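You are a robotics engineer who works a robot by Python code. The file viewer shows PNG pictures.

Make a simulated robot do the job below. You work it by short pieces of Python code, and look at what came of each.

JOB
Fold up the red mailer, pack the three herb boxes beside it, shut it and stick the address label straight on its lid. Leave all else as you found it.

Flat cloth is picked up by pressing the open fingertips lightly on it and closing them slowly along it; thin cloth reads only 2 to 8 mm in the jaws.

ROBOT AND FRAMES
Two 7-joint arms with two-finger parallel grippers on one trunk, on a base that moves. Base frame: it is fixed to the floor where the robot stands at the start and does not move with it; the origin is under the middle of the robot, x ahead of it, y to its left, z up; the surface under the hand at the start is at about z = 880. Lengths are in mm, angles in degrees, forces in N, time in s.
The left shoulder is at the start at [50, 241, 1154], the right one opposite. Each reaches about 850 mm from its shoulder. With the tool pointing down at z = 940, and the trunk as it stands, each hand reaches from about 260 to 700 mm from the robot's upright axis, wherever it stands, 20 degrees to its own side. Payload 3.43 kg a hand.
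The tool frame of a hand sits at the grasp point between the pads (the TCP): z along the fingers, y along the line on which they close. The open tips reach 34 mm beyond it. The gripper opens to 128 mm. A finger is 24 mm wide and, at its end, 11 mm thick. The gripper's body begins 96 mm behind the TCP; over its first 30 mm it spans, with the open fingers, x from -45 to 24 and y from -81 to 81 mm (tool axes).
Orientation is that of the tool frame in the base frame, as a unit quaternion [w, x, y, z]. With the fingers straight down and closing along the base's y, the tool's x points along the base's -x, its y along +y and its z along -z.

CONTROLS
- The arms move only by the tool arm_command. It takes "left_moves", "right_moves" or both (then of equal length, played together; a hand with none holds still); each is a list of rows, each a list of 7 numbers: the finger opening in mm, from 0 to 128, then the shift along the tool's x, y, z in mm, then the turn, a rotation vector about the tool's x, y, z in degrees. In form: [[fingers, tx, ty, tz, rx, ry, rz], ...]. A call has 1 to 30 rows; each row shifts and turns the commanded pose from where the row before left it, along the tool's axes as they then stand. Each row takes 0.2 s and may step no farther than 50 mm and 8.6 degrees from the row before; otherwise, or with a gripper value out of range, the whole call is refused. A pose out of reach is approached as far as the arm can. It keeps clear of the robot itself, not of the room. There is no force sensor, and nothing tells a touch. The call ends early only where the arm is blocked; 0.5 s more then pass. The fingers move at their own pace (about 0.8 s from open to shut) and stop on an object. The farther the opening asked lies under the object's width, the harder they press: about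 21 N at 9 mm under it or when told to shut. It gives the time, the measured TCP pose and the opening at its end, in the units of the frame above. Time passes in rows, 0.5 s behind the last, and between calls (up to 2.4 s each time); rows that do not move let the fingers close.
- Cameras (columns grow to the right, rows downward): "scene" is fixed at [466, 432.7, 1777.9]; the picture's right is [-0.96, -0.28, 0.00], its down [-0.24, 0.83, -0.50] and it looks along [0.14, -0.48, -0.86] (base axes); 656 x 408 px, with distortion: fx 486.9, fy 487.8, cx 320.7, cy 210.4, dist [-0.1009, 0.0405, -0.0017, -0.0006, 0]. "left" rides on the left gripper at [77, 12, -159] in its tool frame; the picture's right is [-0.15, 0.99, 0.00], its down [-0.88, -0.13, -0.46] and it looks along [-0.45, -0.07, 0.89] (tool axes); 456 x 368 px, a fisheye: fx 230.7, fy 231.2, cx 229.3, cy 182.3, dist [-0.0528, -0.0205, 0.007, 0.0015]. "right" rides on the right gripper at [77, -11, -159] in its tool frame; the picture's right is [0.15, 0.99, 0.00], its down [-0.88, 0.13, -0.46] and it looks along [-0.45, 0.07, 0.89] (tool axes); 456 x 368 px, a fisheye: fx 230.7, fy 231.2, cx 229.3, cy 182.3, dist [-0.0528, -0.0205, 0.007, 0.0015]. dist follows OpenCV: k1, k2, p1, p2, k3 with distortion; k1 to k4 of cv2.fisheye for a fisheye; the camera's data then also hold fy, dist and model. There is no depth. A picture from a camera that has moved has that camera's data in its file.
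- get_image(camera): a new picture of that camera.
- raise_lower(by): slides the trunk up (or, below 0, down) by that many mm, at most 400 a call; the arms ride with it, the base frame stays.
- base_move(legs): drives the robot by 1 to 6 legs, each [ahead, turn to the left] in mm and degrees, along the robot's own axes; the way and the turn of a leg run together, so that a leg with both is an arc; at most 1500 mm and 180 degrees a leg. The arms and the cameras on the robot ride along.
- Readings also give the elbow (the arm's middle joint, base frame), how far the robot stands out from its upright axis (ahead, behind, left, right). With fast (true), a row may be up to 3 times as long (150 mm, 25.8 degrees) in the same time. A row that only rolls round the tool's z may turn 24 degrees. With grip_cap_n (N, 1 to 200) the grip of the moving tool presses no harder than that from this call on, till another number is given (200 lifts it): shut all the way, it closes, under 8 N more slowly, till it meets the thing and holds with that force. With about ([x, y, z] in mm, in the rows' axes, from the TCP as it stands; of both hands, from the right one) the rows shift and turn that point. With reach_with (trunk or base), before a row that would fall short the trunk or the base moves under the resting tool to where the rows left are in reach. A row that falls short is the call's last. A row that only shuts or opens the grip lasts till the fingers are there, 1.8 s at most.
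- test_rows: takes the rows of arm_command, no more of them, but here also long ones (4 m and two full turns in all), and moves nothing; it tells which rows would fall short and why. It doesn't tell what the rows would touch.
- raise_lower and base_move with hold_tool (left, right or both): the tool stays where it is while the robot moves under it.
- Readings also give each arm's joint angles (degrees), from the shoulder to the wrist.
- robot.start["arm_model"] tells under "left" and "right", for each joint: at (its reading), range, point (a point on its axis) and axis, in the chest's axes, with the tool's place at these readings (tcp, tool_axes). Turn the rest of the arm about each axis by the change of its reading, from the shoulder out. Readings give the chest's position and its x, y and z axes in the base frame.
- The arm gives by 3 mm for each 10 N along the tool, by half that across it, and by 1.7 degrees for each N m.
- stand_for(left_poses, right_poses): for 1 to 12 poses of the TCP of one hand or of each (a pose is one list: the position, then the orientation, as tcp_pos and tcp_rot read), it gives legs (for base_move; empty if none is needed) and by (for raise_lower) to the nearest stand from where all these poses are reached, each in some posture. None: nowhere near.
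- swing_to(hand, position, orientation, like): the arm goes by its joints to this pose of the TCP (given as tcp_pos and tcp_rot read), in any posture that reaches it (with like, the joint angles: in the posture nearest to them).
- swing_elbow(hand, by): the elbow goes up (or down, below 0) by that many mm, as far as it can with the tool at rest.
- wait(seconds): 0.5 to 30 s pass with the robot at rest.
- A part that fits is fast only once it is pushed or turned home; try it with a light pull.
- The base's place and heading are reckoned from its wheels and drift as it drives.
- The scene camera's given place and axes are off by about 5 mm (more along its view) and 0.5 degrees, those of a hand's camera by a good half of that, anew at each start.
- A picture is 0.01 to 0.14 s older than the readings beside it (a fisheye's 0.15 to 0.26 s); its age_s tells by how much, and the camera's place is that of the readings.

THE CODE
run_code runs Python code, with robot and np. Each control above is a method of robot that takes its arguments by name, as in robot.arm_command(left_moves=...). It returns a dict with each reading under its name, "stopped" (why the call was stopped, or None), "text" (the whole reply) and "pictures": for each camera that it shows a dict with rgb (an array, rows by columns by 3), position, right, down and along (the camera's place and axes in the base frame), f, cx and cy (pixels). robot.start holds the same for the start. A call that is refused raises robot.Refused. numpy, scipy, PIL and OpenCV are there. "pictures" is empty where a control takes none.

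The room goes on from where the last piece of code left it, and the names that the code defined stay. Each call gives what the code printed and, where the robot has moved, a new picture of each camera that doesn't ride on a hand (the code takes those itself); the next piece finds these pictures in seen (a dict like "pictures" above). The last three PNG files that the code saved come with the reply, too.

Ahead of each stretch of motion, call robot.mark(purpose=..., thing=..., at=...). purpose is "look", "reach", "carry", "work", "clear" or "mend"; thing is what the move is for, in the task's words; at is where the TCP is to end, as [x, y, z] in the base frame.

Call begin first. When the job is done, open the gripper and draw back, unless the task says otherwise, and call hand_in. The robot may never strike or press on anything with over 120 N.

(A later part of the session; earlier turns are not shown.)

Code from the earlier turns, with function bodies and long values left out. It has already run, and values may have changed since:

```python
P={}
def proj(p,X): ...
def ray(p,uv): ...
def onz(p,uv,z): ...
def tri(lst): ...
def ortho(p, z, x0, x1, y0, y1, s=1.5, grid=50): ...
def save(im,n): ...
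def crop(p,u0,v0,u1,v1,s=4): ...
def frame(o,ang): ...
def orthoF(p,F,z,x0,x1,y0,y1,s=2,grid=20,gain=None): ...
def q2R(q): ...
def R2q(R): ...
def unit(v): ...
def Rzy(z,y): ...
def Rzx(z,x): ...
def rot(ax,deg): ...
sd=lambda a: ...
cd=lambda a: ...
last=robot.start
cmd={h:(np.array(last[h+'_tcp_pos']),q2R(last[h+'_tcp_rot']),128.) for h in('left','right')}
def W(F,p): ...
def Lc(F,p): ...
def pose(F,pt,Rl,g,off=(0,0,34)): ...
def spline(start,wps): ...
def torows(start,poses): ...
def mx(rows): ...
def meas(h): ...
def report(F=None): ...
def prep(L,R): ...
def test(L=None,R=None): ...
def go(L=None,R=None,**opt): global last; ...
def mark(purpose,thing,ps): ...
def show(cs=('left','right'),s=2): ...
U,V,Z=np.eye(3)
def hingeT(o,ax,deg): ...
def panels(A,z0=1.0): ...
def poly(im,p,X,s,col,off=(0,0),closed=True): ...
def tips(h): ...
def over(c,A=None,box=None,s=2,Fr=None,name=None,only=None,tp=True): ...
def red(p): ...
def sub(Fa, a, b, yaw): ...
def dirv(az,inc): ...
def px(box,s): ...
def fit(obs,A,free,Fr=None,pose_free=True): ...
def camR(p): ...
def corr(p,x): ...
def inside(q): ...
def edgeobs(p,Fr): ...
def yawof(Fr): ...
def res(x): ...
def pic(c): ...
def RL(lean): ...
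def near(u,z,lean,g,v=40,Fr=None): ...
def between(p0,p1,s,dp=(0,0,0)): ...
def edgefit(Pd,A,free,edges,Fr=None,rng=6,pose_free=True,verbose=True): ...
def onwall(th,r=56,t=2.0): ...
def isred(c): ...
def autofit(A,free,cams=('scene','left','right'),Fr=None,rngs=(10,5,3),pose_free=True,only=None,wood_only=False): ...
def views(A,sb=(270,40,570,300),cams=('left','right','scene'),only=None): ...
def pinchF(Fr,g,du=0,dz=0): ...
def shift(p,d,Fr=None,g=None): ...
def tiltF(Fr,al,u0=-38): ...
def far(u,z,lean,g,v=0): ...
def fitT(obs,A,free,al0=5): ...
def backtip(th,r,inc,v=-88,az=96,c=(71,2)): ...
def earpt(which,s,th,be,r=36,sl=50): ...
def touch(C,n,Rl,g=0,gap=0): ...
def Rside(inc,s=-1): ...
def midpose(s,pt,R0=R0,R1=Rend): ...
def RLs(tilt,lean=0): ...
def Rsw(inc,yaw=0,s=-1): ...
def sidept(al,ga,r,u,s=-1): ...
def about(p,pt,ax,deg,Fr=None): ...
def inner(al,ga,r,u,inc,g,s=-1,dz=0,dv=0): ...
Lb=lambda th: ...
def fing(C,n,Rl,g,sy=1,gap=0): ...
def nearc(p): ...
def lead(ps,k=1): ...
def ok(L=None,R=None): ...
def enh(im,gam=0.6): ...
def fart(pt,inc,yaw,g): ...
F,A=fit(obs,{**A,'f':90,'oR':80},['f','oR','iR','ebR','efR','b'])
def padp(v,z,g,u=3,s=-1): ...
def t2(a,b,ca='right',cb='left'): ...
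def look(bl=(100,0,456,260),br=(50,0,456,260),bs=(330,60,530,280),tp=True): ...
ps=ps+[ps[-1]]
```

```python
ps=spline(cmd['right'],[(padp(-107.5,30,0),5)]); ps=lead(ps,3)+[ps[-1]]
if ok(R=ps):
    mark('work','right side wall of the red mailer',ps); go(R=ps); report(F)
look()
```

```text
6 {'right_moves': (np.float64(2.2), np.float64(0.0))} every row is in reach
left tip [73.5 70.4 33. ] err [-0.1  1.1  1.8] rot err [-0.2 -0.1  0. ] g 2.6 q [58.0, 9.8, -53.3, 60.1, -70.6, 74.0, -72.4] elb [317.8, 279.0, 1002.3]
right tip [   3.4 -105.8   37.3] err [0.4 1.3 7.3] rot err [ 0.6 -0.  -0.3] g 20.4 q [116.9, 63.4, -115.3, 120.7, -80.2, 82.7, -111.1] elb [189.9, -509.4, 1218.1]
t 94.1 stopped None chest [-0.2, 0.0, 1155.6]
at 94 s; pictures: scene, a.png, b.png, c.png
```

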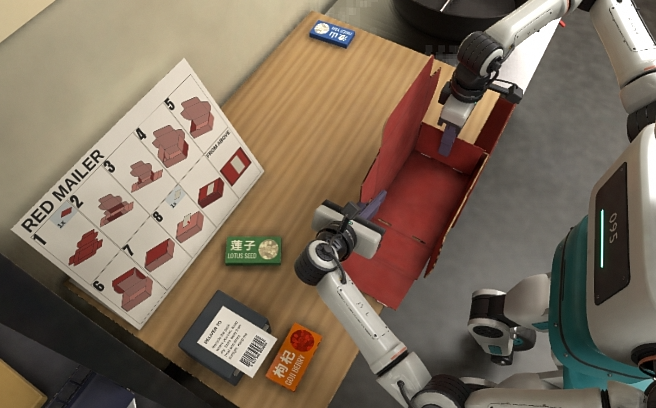

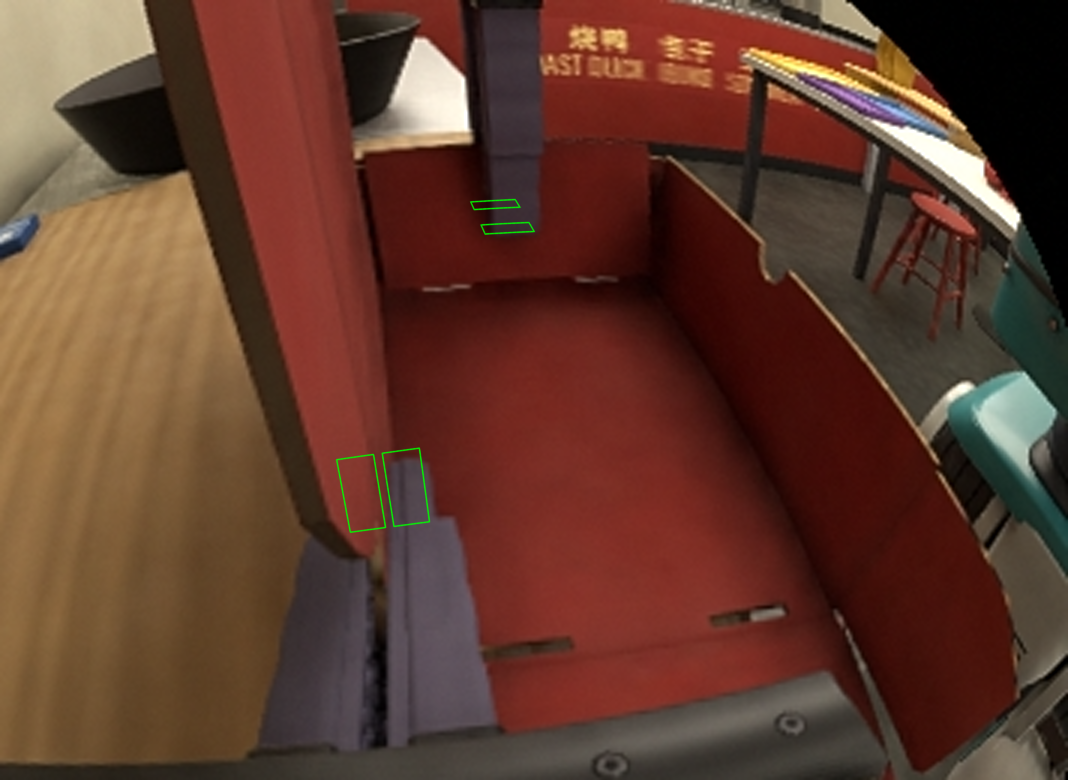

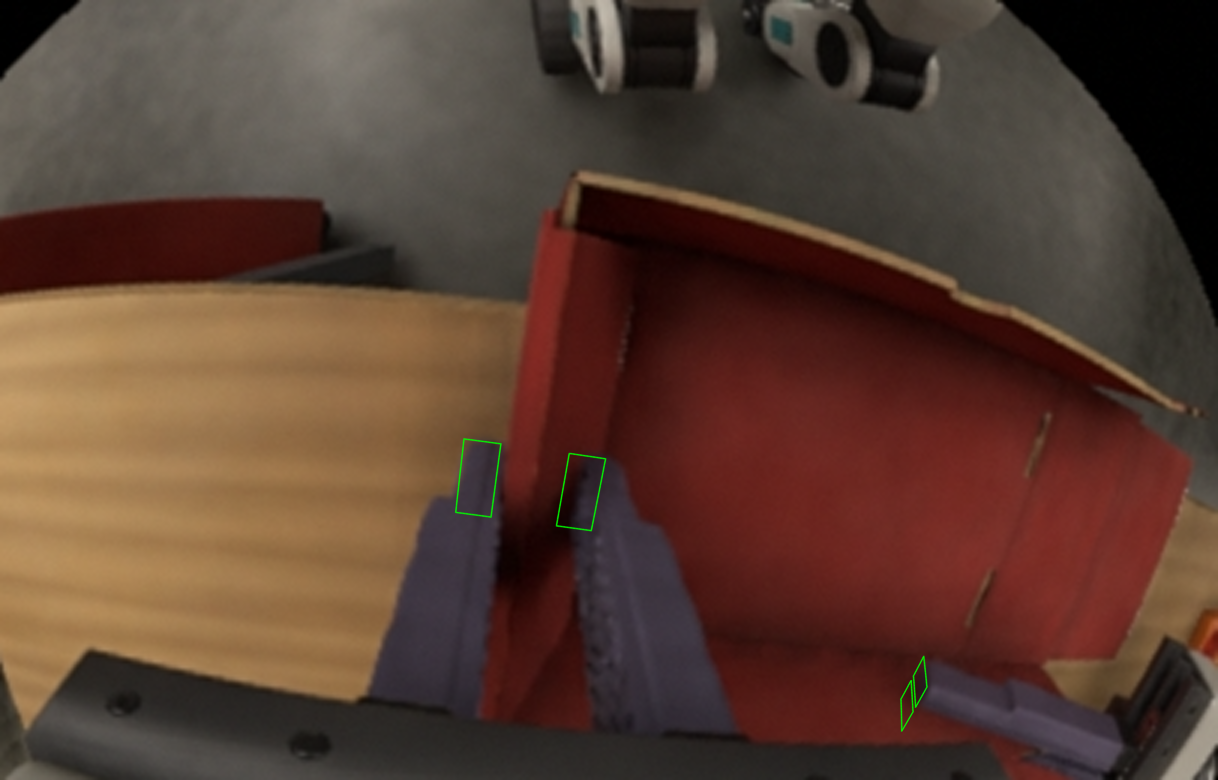

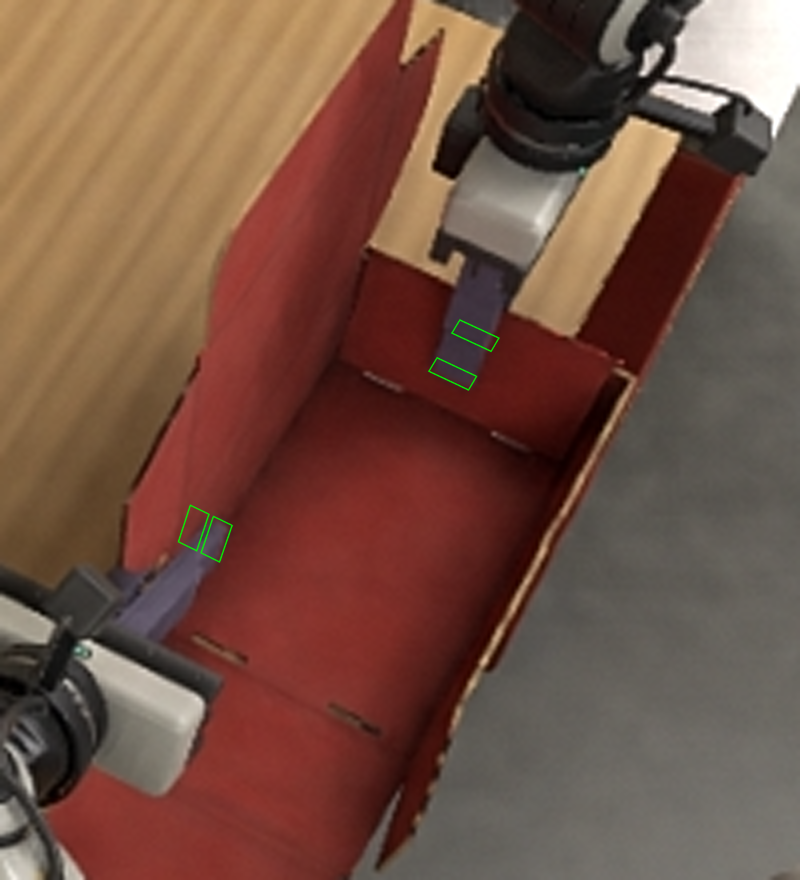

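```python
ps=spline(cmd['right'],[(padp(-111.5,19,0),7)]); ps=ps+[ps[-1]]
if ok(R=ps):
    mark('work','right side wall of the red mailer',ps); go(R=ps); report(F)
look()
```

```text
8 {'right_moves': (np.float64(2.5), np.float64(0.0))} every row is in reach
left tip [74.7 71.4 32.6] err [0.9 2.  1.6] rot err [ 0.1 -0.2  0.3] g 2.6 q [58.2, 9.9, -53.3, 60.0, -70.7, 74.1, -72.3] elb [314.4, 281.8, 1005.1]
right tip [   1.8 -108.5   34.2] err [-1.2  3.  15.2] rot err [ 0.1  0.  -0.2] g 8.3 q [116.1, 63.7, -115.3, 120.4, -80.9, 82.9, -111.4] elb [193.2, -509.7, 1215.7]
t 97.8 stopped None chest [-2.9, 0.7, 1156.5]
at 98 s; pictures: scene, a.png, b.png, c.png
```

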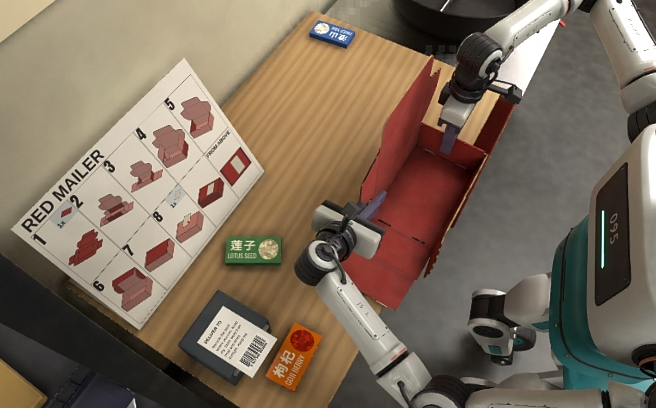

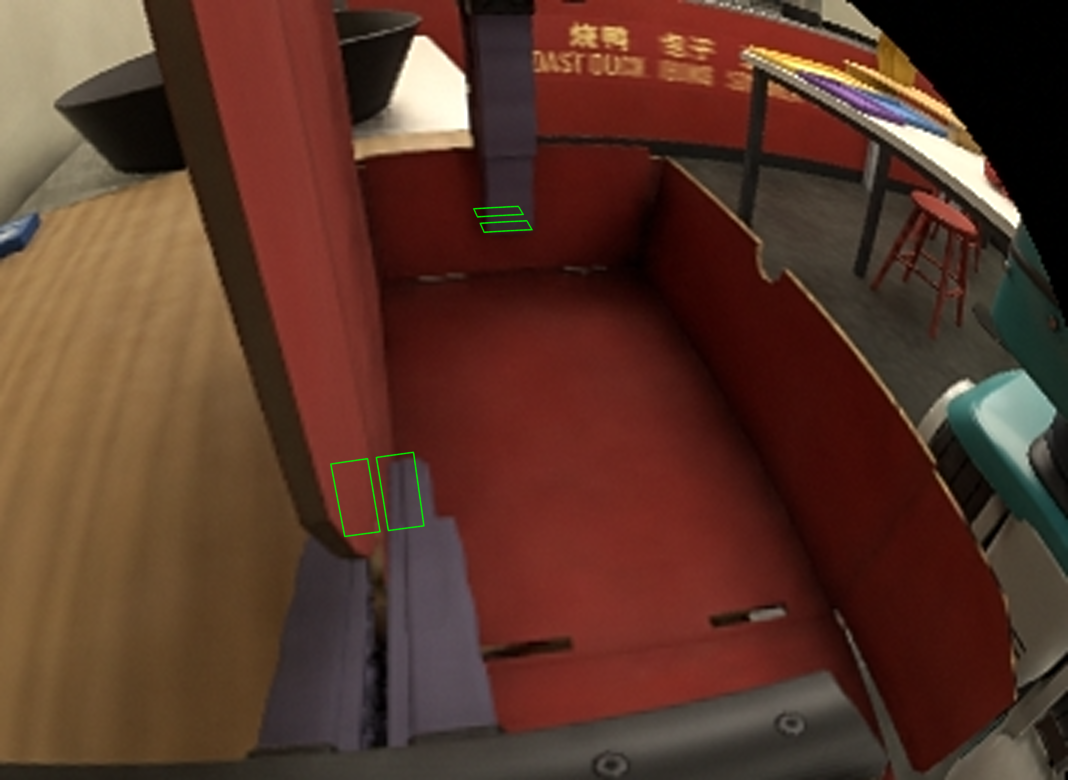

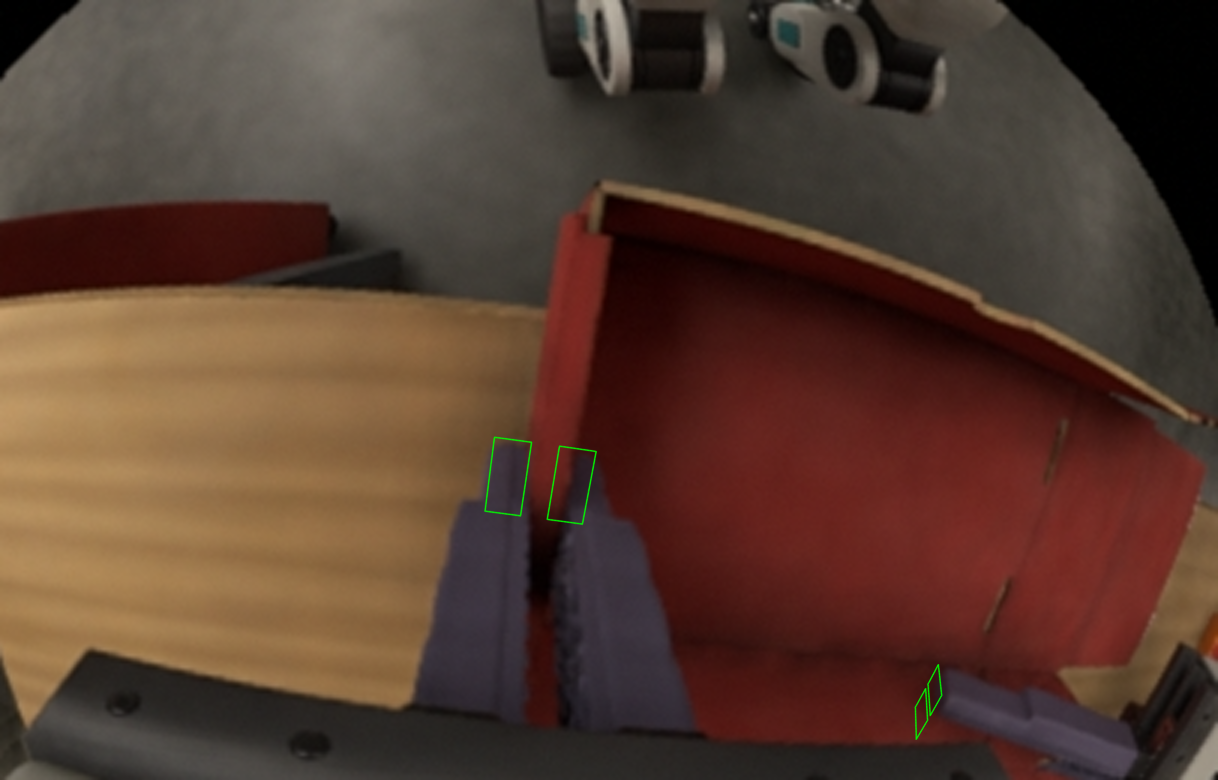

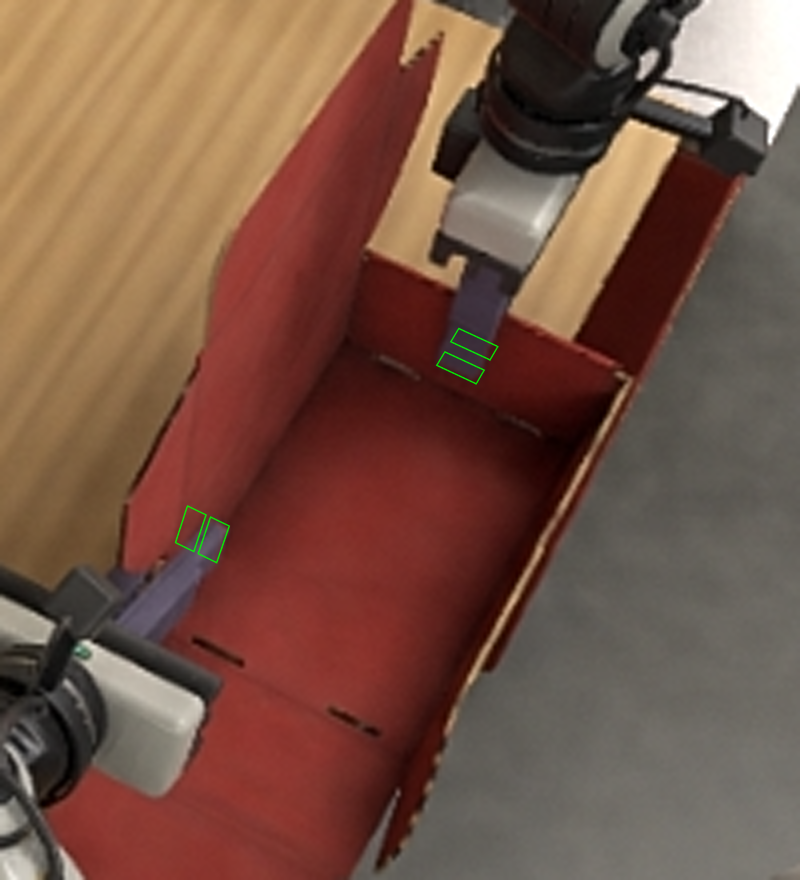

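```python
print(last['text']); print(last.keys())
save(enh(crop(P['left'],215,35,345,115,9)),'a.png'); save(enh(crop(P['scene'],405,110,500,185,10)),'b.png')
```

```text
time_s: 97.8
left_tcp_pos: [506.6, -95.0, 927.0]
left_tcp_rot: [-0.434, -0.52, 0.664, -0.316]
left_gripper_width: 2.6
left_joint angles: [58.2, 9.9, -53.3, 60.0, -70.7, 74.1, -72.3]
left_elbow: [314.4, 281.8, 1005.1]
right_tcp_pos: [381.8, -280.0, 948.2]
right_tcp_rot: [0.0, 0.13, 0.991, 0.001]
right_gripper_width: 8.3
right_joint angles: [116.1, 63.7, -115.3, 120.4, -80.9, 82.9, -111.4]
right_elbow: [193.2, -509.7, 1215.7]
right joints allow a turn about the tool's z of: [280.0, -60.0]
trunk travel left (down, up): [-330.0, 71.0]
robot x, y, heading: [3.4, 0.8, 0.1]
stands out: [616.0, 280.0, 354.0, 578.0]
chest position: [-2.9, 0.7, 1156.5]
chest axes: [[1.0, 0.0001, 0.0021], [-0.0001, 1.0, -0.0016], [-0.0021, 0.0016, 1.0]]
dict_keys(['stopped', 'text', 'time_s', 'left_tcp_pos', 'left_tcp_rot', 'left_gripper_width', 'left_joint angles', 'left_elbow', 'right_tcp_pos', 'right_tcp_rot', 'right_gripper_width', 'right_joint angles', 'right_elbow', "right joints allow a turn about the tool's z of", 'trunk travel left (down, up)', 'robot x, y, heading', 'stands out', 'chest position', 'chest axes', 'pictures'])
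at 98 s; pictures: a.png, b.png
```

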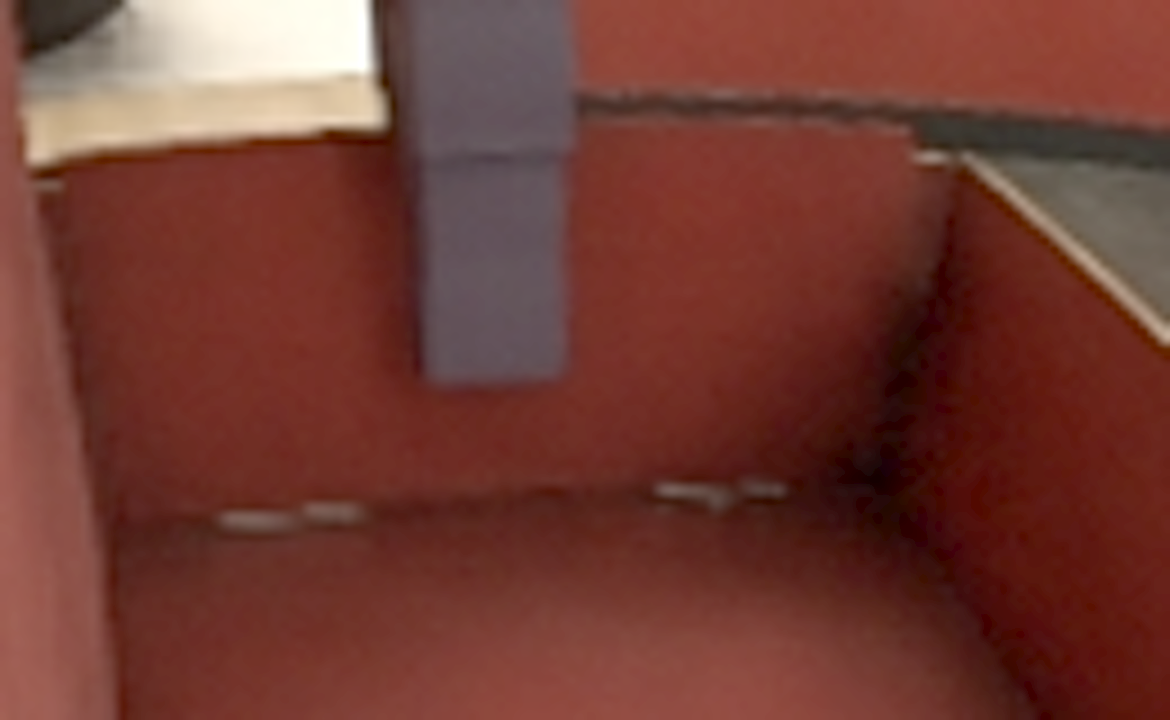

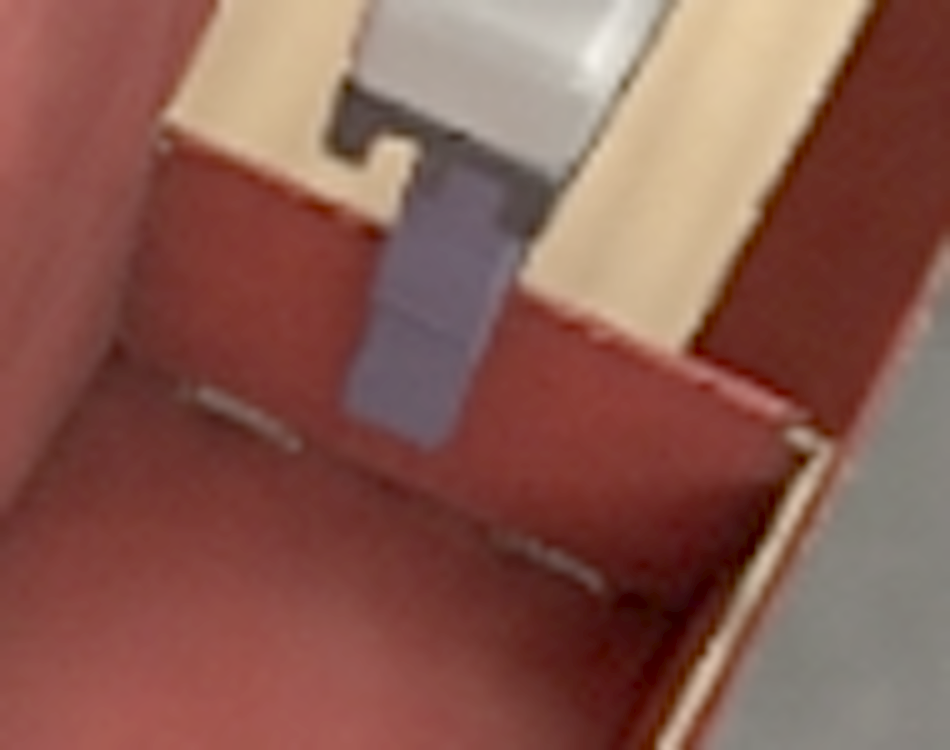

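```python
def vert(v,z,g,u=3): return pose(F,[u,v,z],np.diag([-1.,1,-1]),g)
ps=spline(cmd['right'],[(vert(-111,32,0),3),(vert(-109,33,22),2)])
if ok(R=ps):
    mark('work','right side wall of the red mailer',ps); go(R=ps); report(F); print(last['robot x, y, heading'])
look()
```

```text
5 {'right_moves': (np.float64(6.1), np.float64(0.0))} every row is in reach
left tip [74.1 68.2 32.7] err [ 0.3 -1.1  1.6] rot err [-0.   0.   0.2] g 2.6 q [58.1, 9.7, -53.4, 60.4, -70.7, 73.9, -72.0] elb [317.5, 277.0, 1003.2]
right tip [   2.1 -108.    33.7] err [-0.8  1.   0.7] rot err [0.1 0.1 0.2] g 22.3 q [116.0, 63.4, -115.0, 120.7, -80.8, 83.1, -111.2] elb [193.0, -512.9, 1214.8]
t 99.3 stopped None chest [-0.4, -0.5, 1155.4]
[3.4, 0.8, 0.1]
at 99 s; pictures: scene, a.png, b.png, c.png
```

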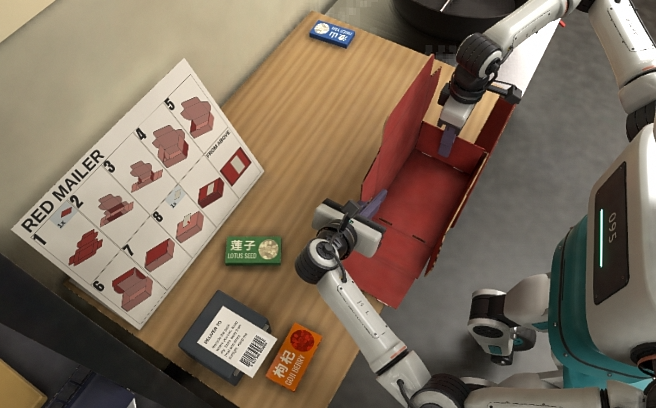

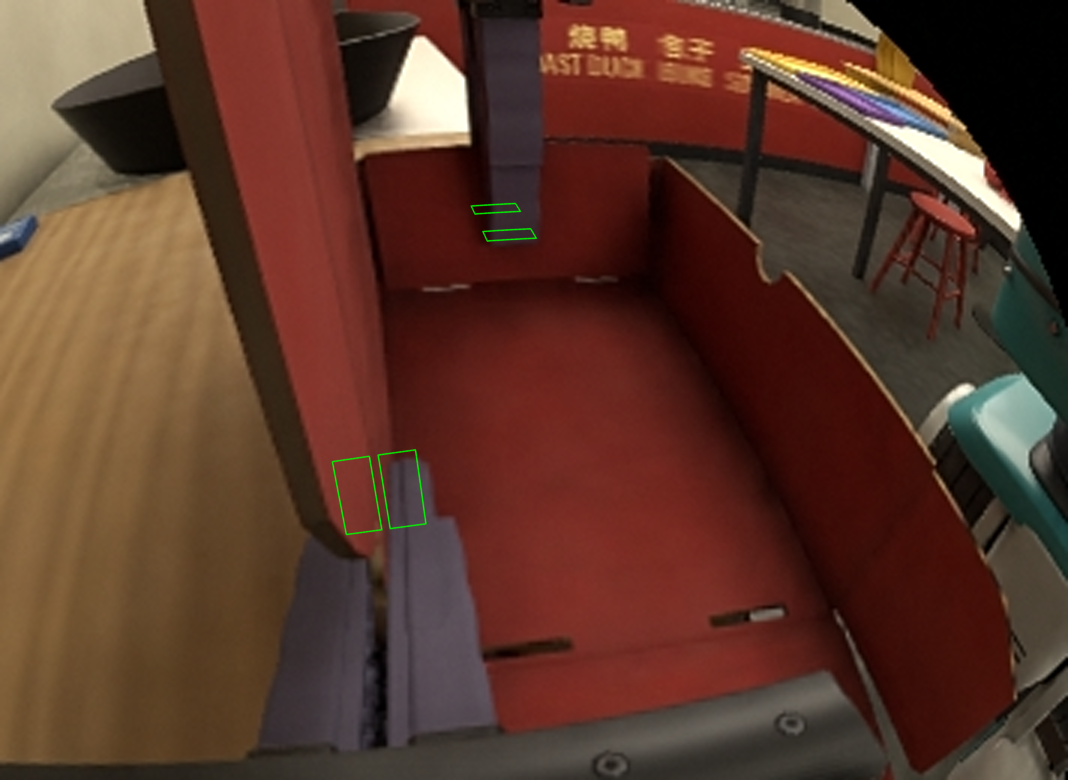

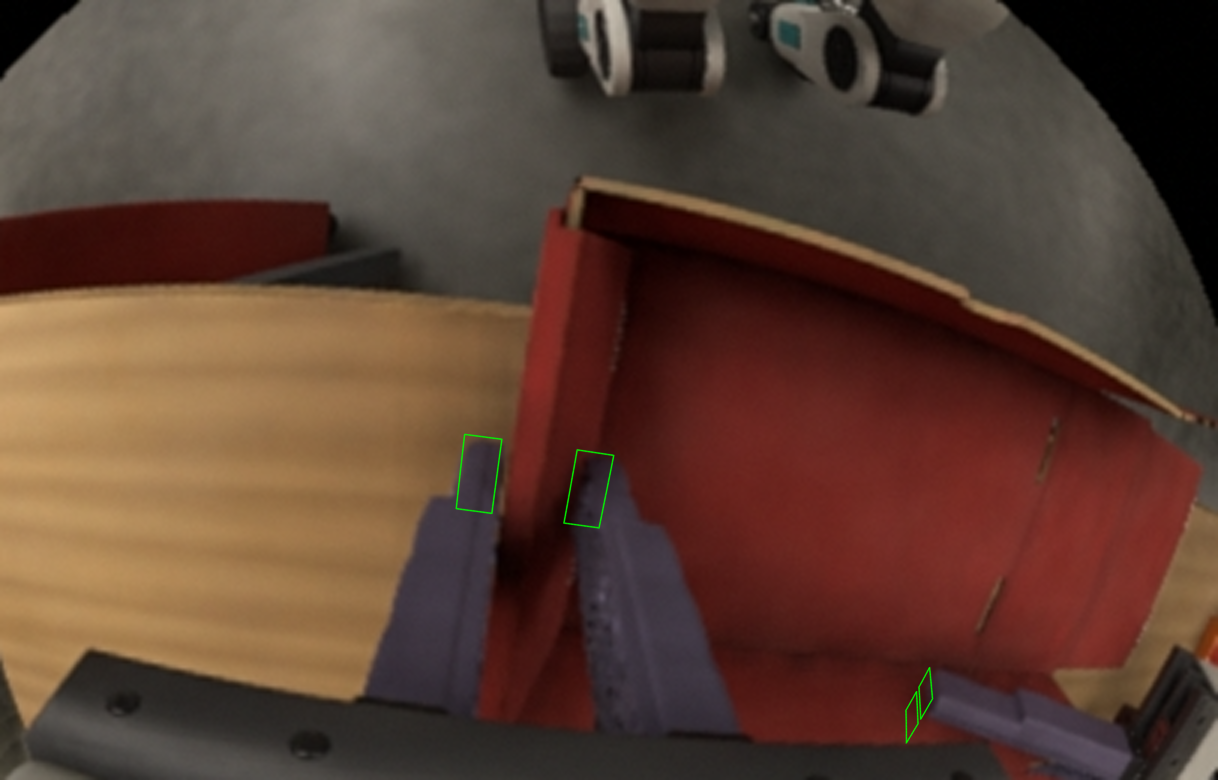

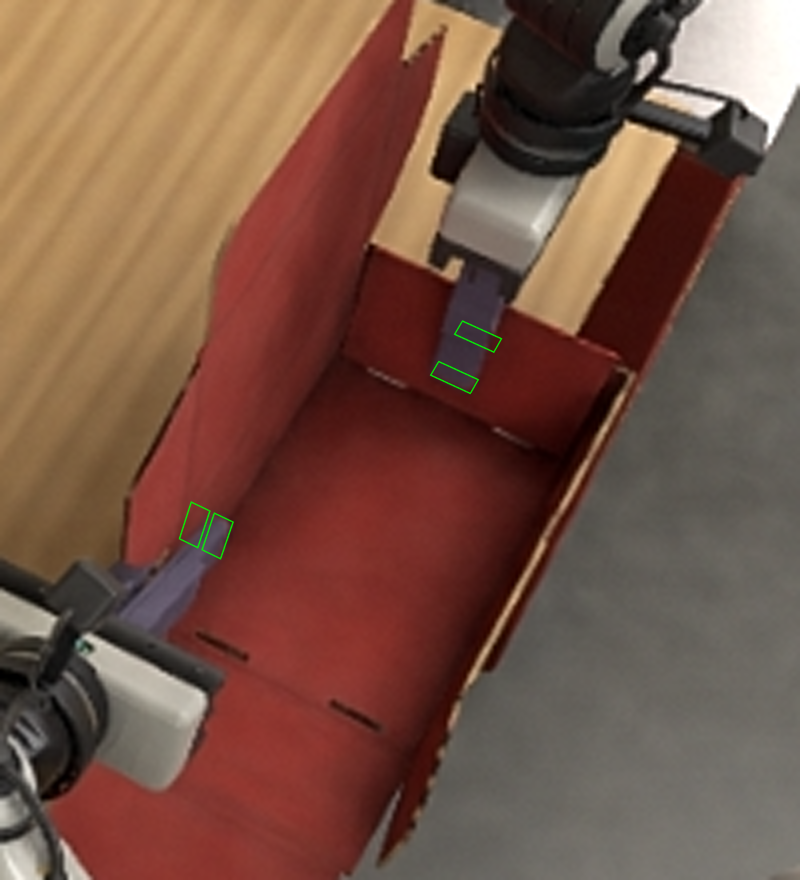

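```python
sc=P['scene']
for n,uv in (('tab b',(429.7,151.8)),('tab f',(460,166)),('slotL b',(384.5,223)),('slotL f',(418.8,240.3)),('now slotL b',(330+222/4,60+646/4)),('now slotL f',(330+356/4,60+716/4)),('now tab b',(330+387/4,60+378/4)),('now tab f',(330+512/4,60+438/4))):
    print(n,[Lc(F,onz(sc,np.array(uv)-.5,880+z)).ravel() for z in (2,5)])
print(t2((330+387/4,60+378/4),(100+447/3,288/3),'scene','left'),t2((330+512/4,60+438/4),(100+596/3,280/3),'scene','left'))
print(t2((50+618/3,335/3),(100+596/3,280/3),'right','left'))
print(t2((50+1047/3,448/3),(100+748/3,616/3),'right','left'), t2((50+989/3,605/3),(100+527/3,648/3),'right','left'))
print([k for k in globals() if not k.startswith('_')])
```

```text
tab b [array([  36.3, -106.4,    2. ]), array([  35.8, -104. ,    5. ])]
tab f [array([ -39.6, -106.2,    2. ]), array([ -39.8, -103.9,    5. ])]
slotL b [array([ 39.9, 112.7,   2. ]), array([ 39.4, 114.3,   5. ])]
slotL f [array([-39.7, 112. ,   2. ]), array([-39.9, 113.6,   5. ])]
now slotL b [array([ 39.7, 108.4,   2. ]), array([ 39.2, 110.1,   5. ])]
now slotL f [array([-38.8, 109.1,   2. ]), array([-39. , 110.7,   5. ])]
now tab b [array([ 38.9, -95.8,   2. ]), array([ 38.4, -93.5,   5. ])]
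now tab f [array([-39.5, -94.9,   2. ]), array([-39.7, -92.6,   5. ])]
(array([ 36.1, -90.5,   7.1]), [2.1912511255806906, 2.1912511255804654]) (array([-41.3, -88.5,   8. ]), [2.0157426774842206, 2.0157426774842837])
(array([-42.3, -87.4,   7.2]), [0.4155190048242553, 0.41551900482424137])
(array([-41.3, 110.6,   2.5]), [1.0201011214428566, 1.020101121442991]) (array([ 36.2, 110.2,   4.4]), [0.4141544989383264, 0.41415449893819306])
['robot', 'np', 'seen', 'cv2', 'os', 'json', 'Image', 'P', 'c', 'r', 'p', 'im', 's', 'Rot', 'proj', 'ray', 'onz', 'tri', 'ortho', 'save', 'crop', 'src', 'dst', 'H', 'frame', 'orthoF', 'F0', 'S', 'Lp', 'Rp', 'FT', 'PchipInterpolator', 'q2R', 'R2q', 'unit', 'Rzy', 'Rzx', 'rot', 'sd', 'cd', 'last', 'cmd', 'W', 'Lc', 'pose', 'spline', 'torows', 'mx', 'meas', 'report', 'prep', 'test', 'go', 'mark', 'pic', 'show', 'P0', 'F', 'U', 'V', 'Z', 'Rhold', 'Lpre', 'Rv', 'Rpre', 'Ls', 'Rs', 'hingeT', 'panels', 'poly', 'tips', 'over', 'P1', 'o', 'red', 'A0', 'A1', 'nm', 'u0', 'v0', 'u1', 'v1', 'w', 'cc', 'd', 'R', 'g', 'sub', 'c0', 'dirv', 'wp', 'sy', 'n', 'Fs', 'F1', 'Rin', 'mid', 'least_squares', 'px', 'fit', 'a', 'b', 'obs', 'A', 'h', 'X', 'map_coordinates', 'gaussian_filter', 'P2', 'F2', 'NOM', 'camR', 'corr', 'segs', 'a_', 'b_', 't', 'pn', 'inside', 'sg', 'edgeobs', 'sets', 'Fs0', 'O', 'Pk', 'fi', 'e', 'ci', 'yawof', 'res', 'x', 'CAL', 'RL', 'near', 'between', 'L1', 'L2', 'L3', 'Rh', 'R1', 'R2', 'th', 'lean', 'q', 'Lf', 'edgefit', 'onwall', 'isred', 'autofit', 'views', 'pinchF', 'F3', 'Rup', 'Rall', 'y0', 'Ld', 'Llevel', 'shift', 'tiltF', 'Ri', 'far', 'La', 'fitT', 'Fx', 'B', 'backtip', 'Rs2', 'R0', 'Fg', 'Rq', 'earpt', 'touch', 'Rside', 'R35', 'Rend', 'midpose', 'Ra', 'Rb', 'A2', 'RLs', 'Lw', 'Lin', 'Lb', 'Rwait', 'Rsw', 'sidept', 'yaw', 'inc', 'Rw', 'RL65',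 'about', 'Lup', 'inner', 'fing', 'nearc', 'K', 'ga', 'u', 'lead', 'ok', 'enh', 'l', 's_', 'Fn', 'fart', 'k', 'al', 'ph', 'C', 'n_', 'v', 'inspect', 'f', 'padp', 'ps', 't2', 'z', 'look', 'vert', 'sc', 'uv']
at 99 s; pictures: none, as the robot has not moved
```

```python
def vt(v,z,g,tilt=0,u=3): return pose(F,[u,v,z],rot(U,tilt)@np.diag([-1.,1,-1]),g)
ps=spline(cmd['right'],[(vt(-112,15,22,-3.5),3),(vt(-116,11,0,-5),3),(vt(-116.5,5,0,-5),3)])
if ok(R=ps):
    mark('work','right side wall of the red mailer',ps); go(R=ps); report(F); print(last['text'][-300:])
look()
```

```text
9 {'right_moves': (np.float64(8.2), np.float64(1.5))} every row is in reach
left tip [73.8 72.  32.7] err [0.  2.7 1.5] rot err [-0.3 -0.   0.2] g 2.6 q [57.8, 9.7, -53.3, 59.6, -70.5, 74.0, -72.9] elb [317.6, 275.7, 1003.7]
right tip [   2.2 -112.7   13.3] err [-0.8  2.5  8.4] rot err [ 2.2 -0.  -0.1] g 10.5 q [114.2, 61.3, -117.8, 120.4, -83.9, 81.5, -109.3] elb [205.3, -506.8, 1218.6]
t 101.2 stopped None chest [-1.6, 1.9, 1159.0]
oints allow a turn about the tool's z of: [280.0, -60.0]
trunk travel left (down, up): [-330.0, 71.0]
robot x, y, heading: [3.4, 0.8, 0.1]
stands out: [616.0, 280.0, 353.0, 573.0]
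chest position: [-1.6, 1.9, 1159.0]
chest axes: [[1.0, -0.0001, 0.0011], [0.0001, 1.0, -0.0007], [-0.0011, 0.0007, 1.0]]
at 101 s; pictures: scene, a.png, b.png, c.png
```

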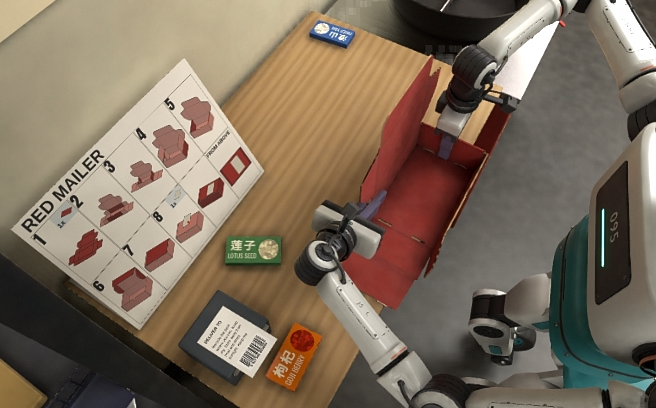

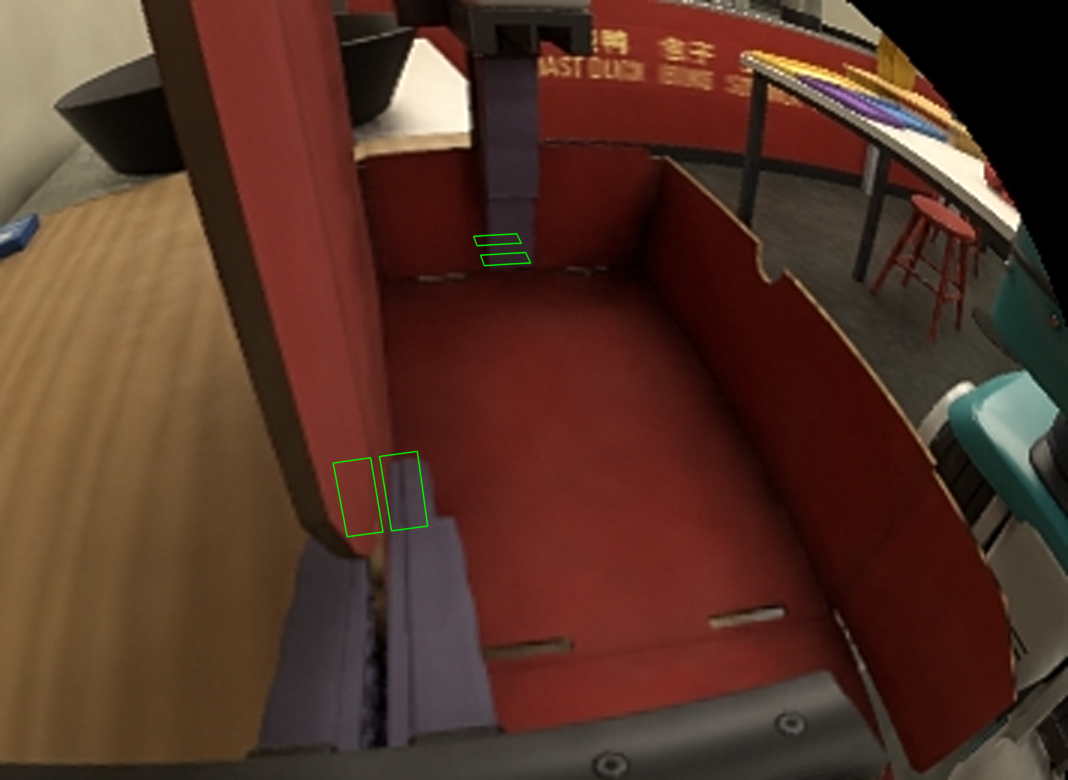

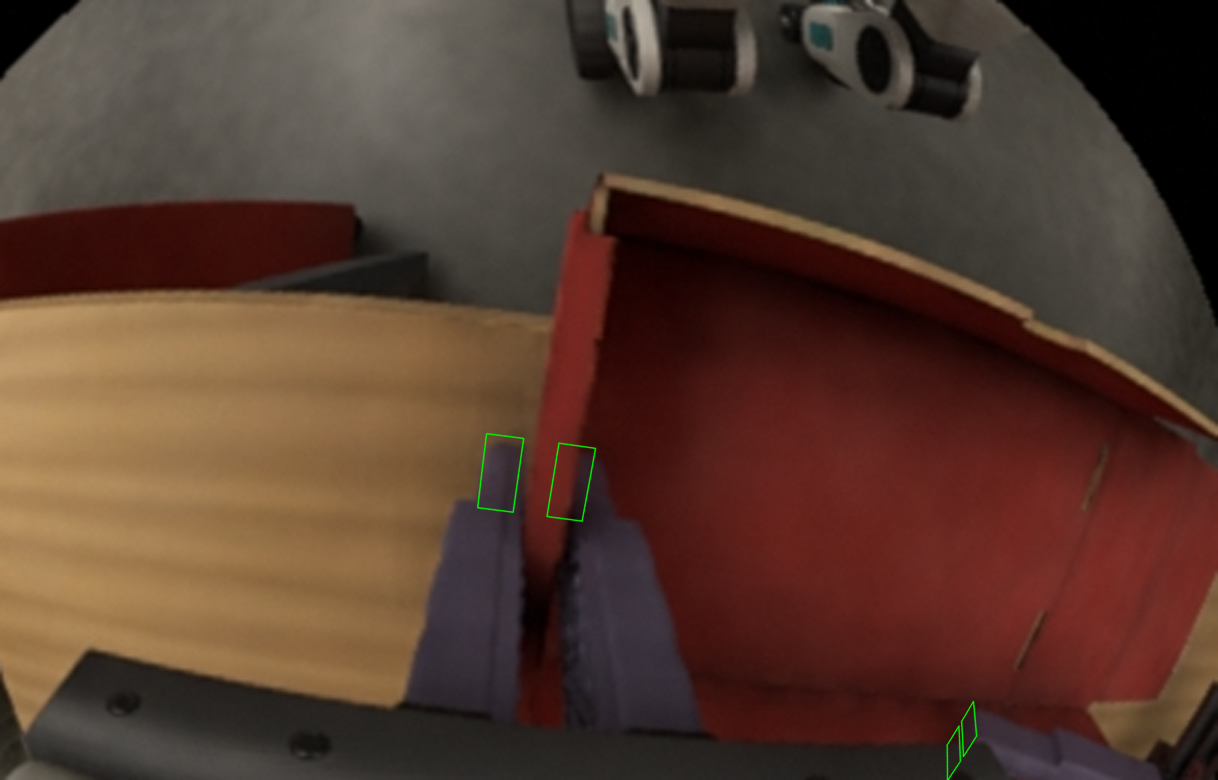

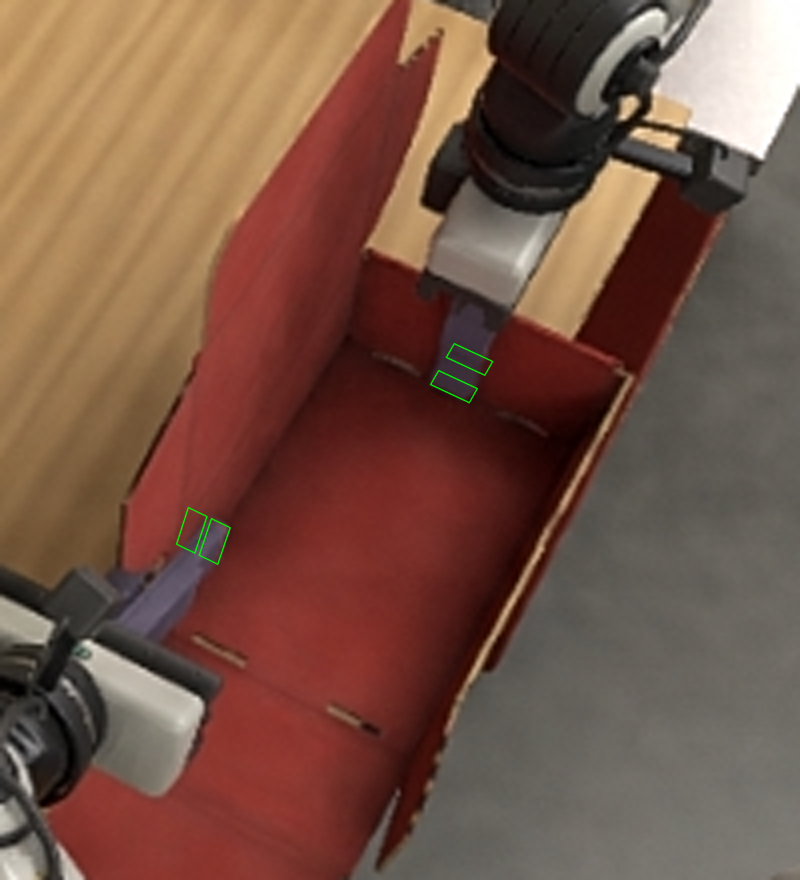

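```python
def avg(c,n=6):
    ims=[]
    for i in range(n): pic(c); ims.append(P[c]['rgb'].astype(float))
    P[c]=dict(P[c]); P[c]['rgb']=np.clip(np.mean(ims,0)+.5,0,255).astype(np.uint8); return P[c]
t0=last['time_s']
for c in ('left','right','scene'): avg(c,4)
save(enh(crop(P['left'],215,35,345,115,10)),'a.png'); save(enh(crop(P['scene'],405,110,500,185,12)),'b.png'); save(crop(P['right'],215,45,295,125,12),'c.png')
```

```text
at 101 s; pictures: a.png, b.png, c.png
```

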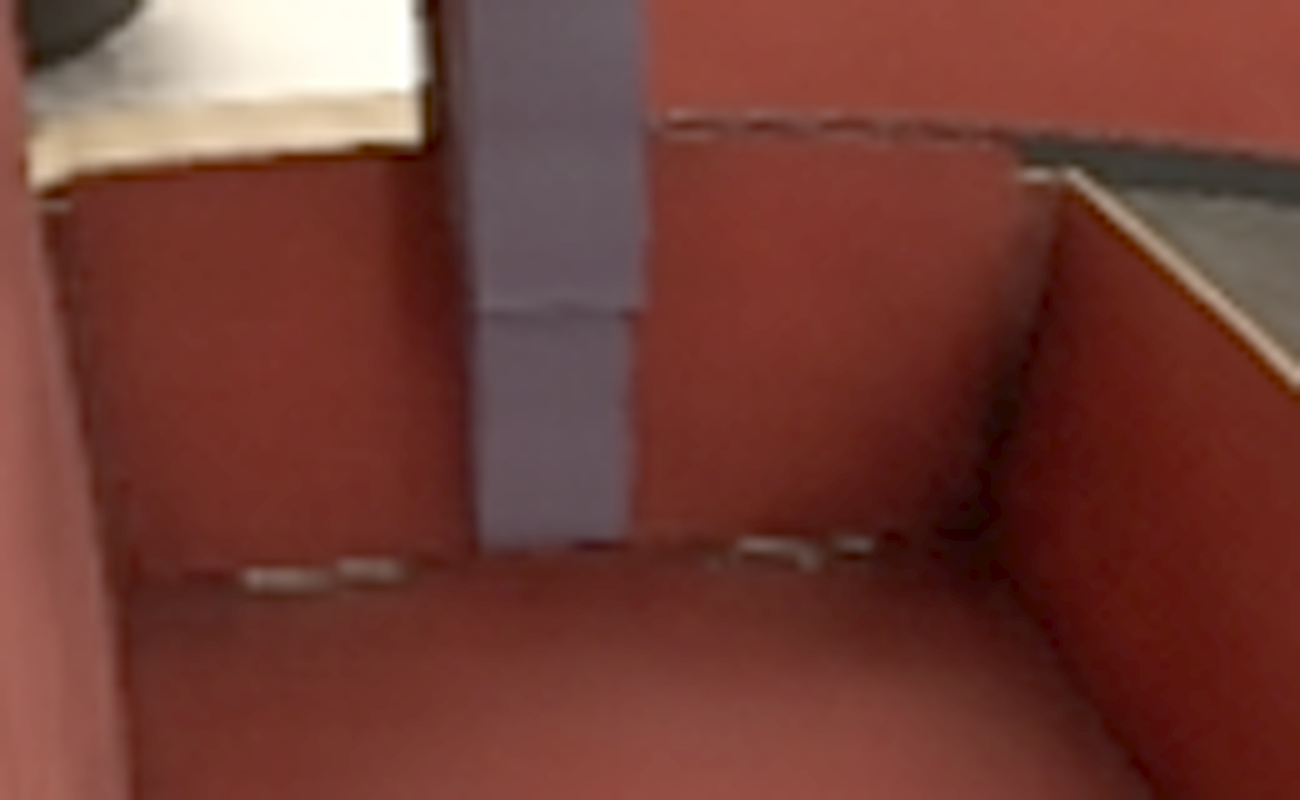

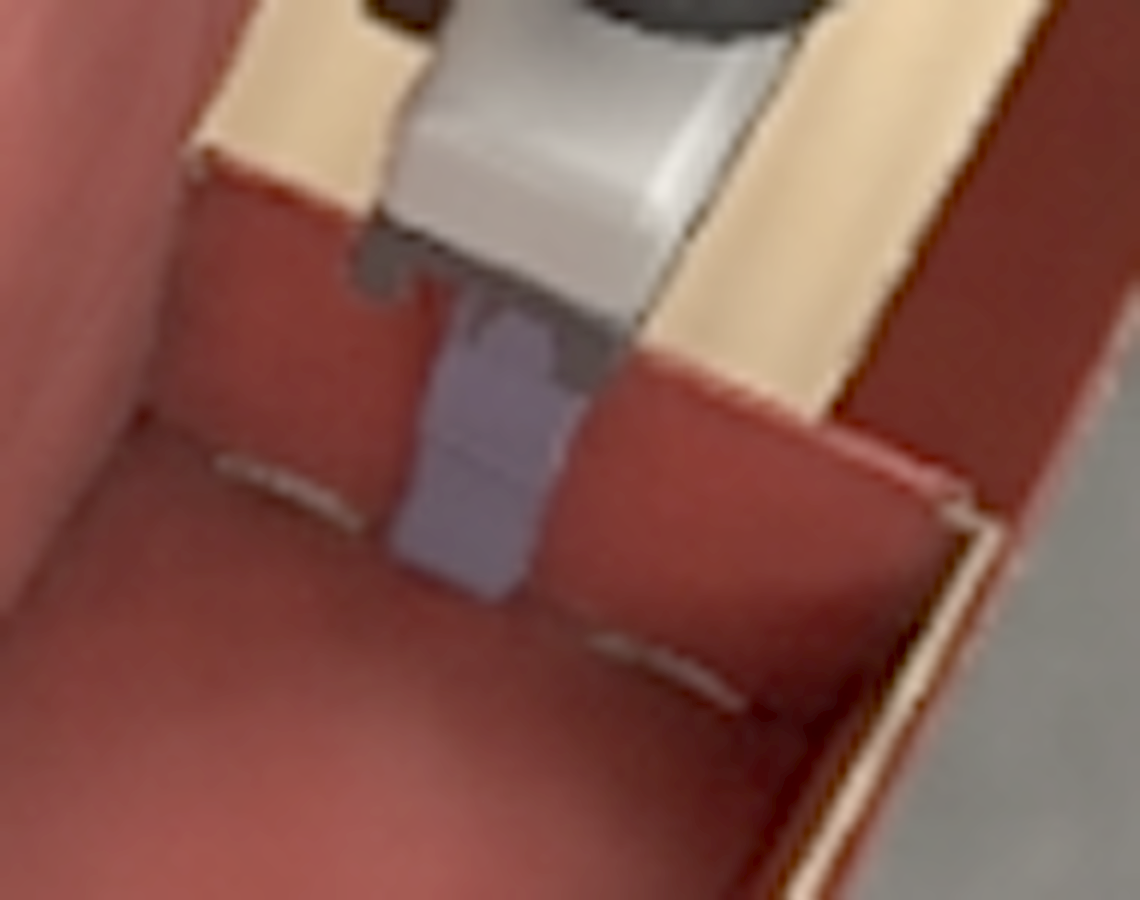

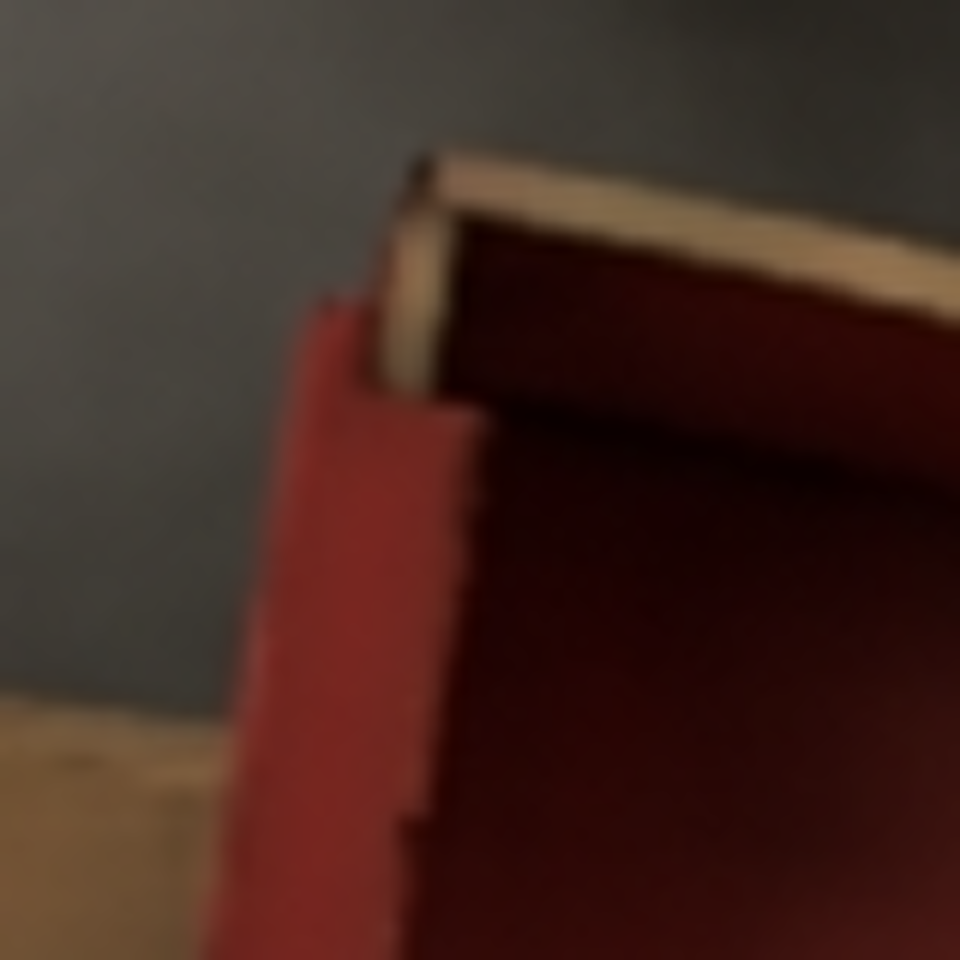

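```python
Psq={c:P[c] for c in P}
ps=spline(cmd['right'],[(vt(-113.5,9,19,-3),3)]); ps=lead(ps,2)
if ok(R=ps):
    mark('work','right side wall of the red mailer',ps); go(R=ps); report(F)
for c in ('left','right','scene'): avg(c,3)
save(enh(crop(P['left'],215,35,345,115,10)),'a.png'); save(enh(crop(P['scene'],405,110,500,185,12)),'b.png'); over('right',None,s=3,box=(50,0,456,260),name='c.png')
```

```text
3 {'right_moves': (np.float64(2.2), np.float64(1.0))} every row is in reach
left tip [74.1 68.1 33. ] err [ 0.4 -1.2  1.8] rot err [-0.3  0.   0.1] g 2.6 q [57.9, 9.7, -53.3, 60.0, -70.6, 73.9, -72.5] elb [317.1, 278.6, 1004.6]
right tip [   2.9 -110.8    9. ] err [-0.2  2.6  0. ] rot err [ 0.1 -0.1  0.1] g 18.9 q [113.7, 61.1, -117.9, 120.8, -84.7, 81.1, -108.8] elb [208.3, -503.7, 1217.3]
t 102.4 stopped None chest [-0.1, -0.4, 1158.8]
at 102 s; pictures: scene, a.png, b.png, c.png
```

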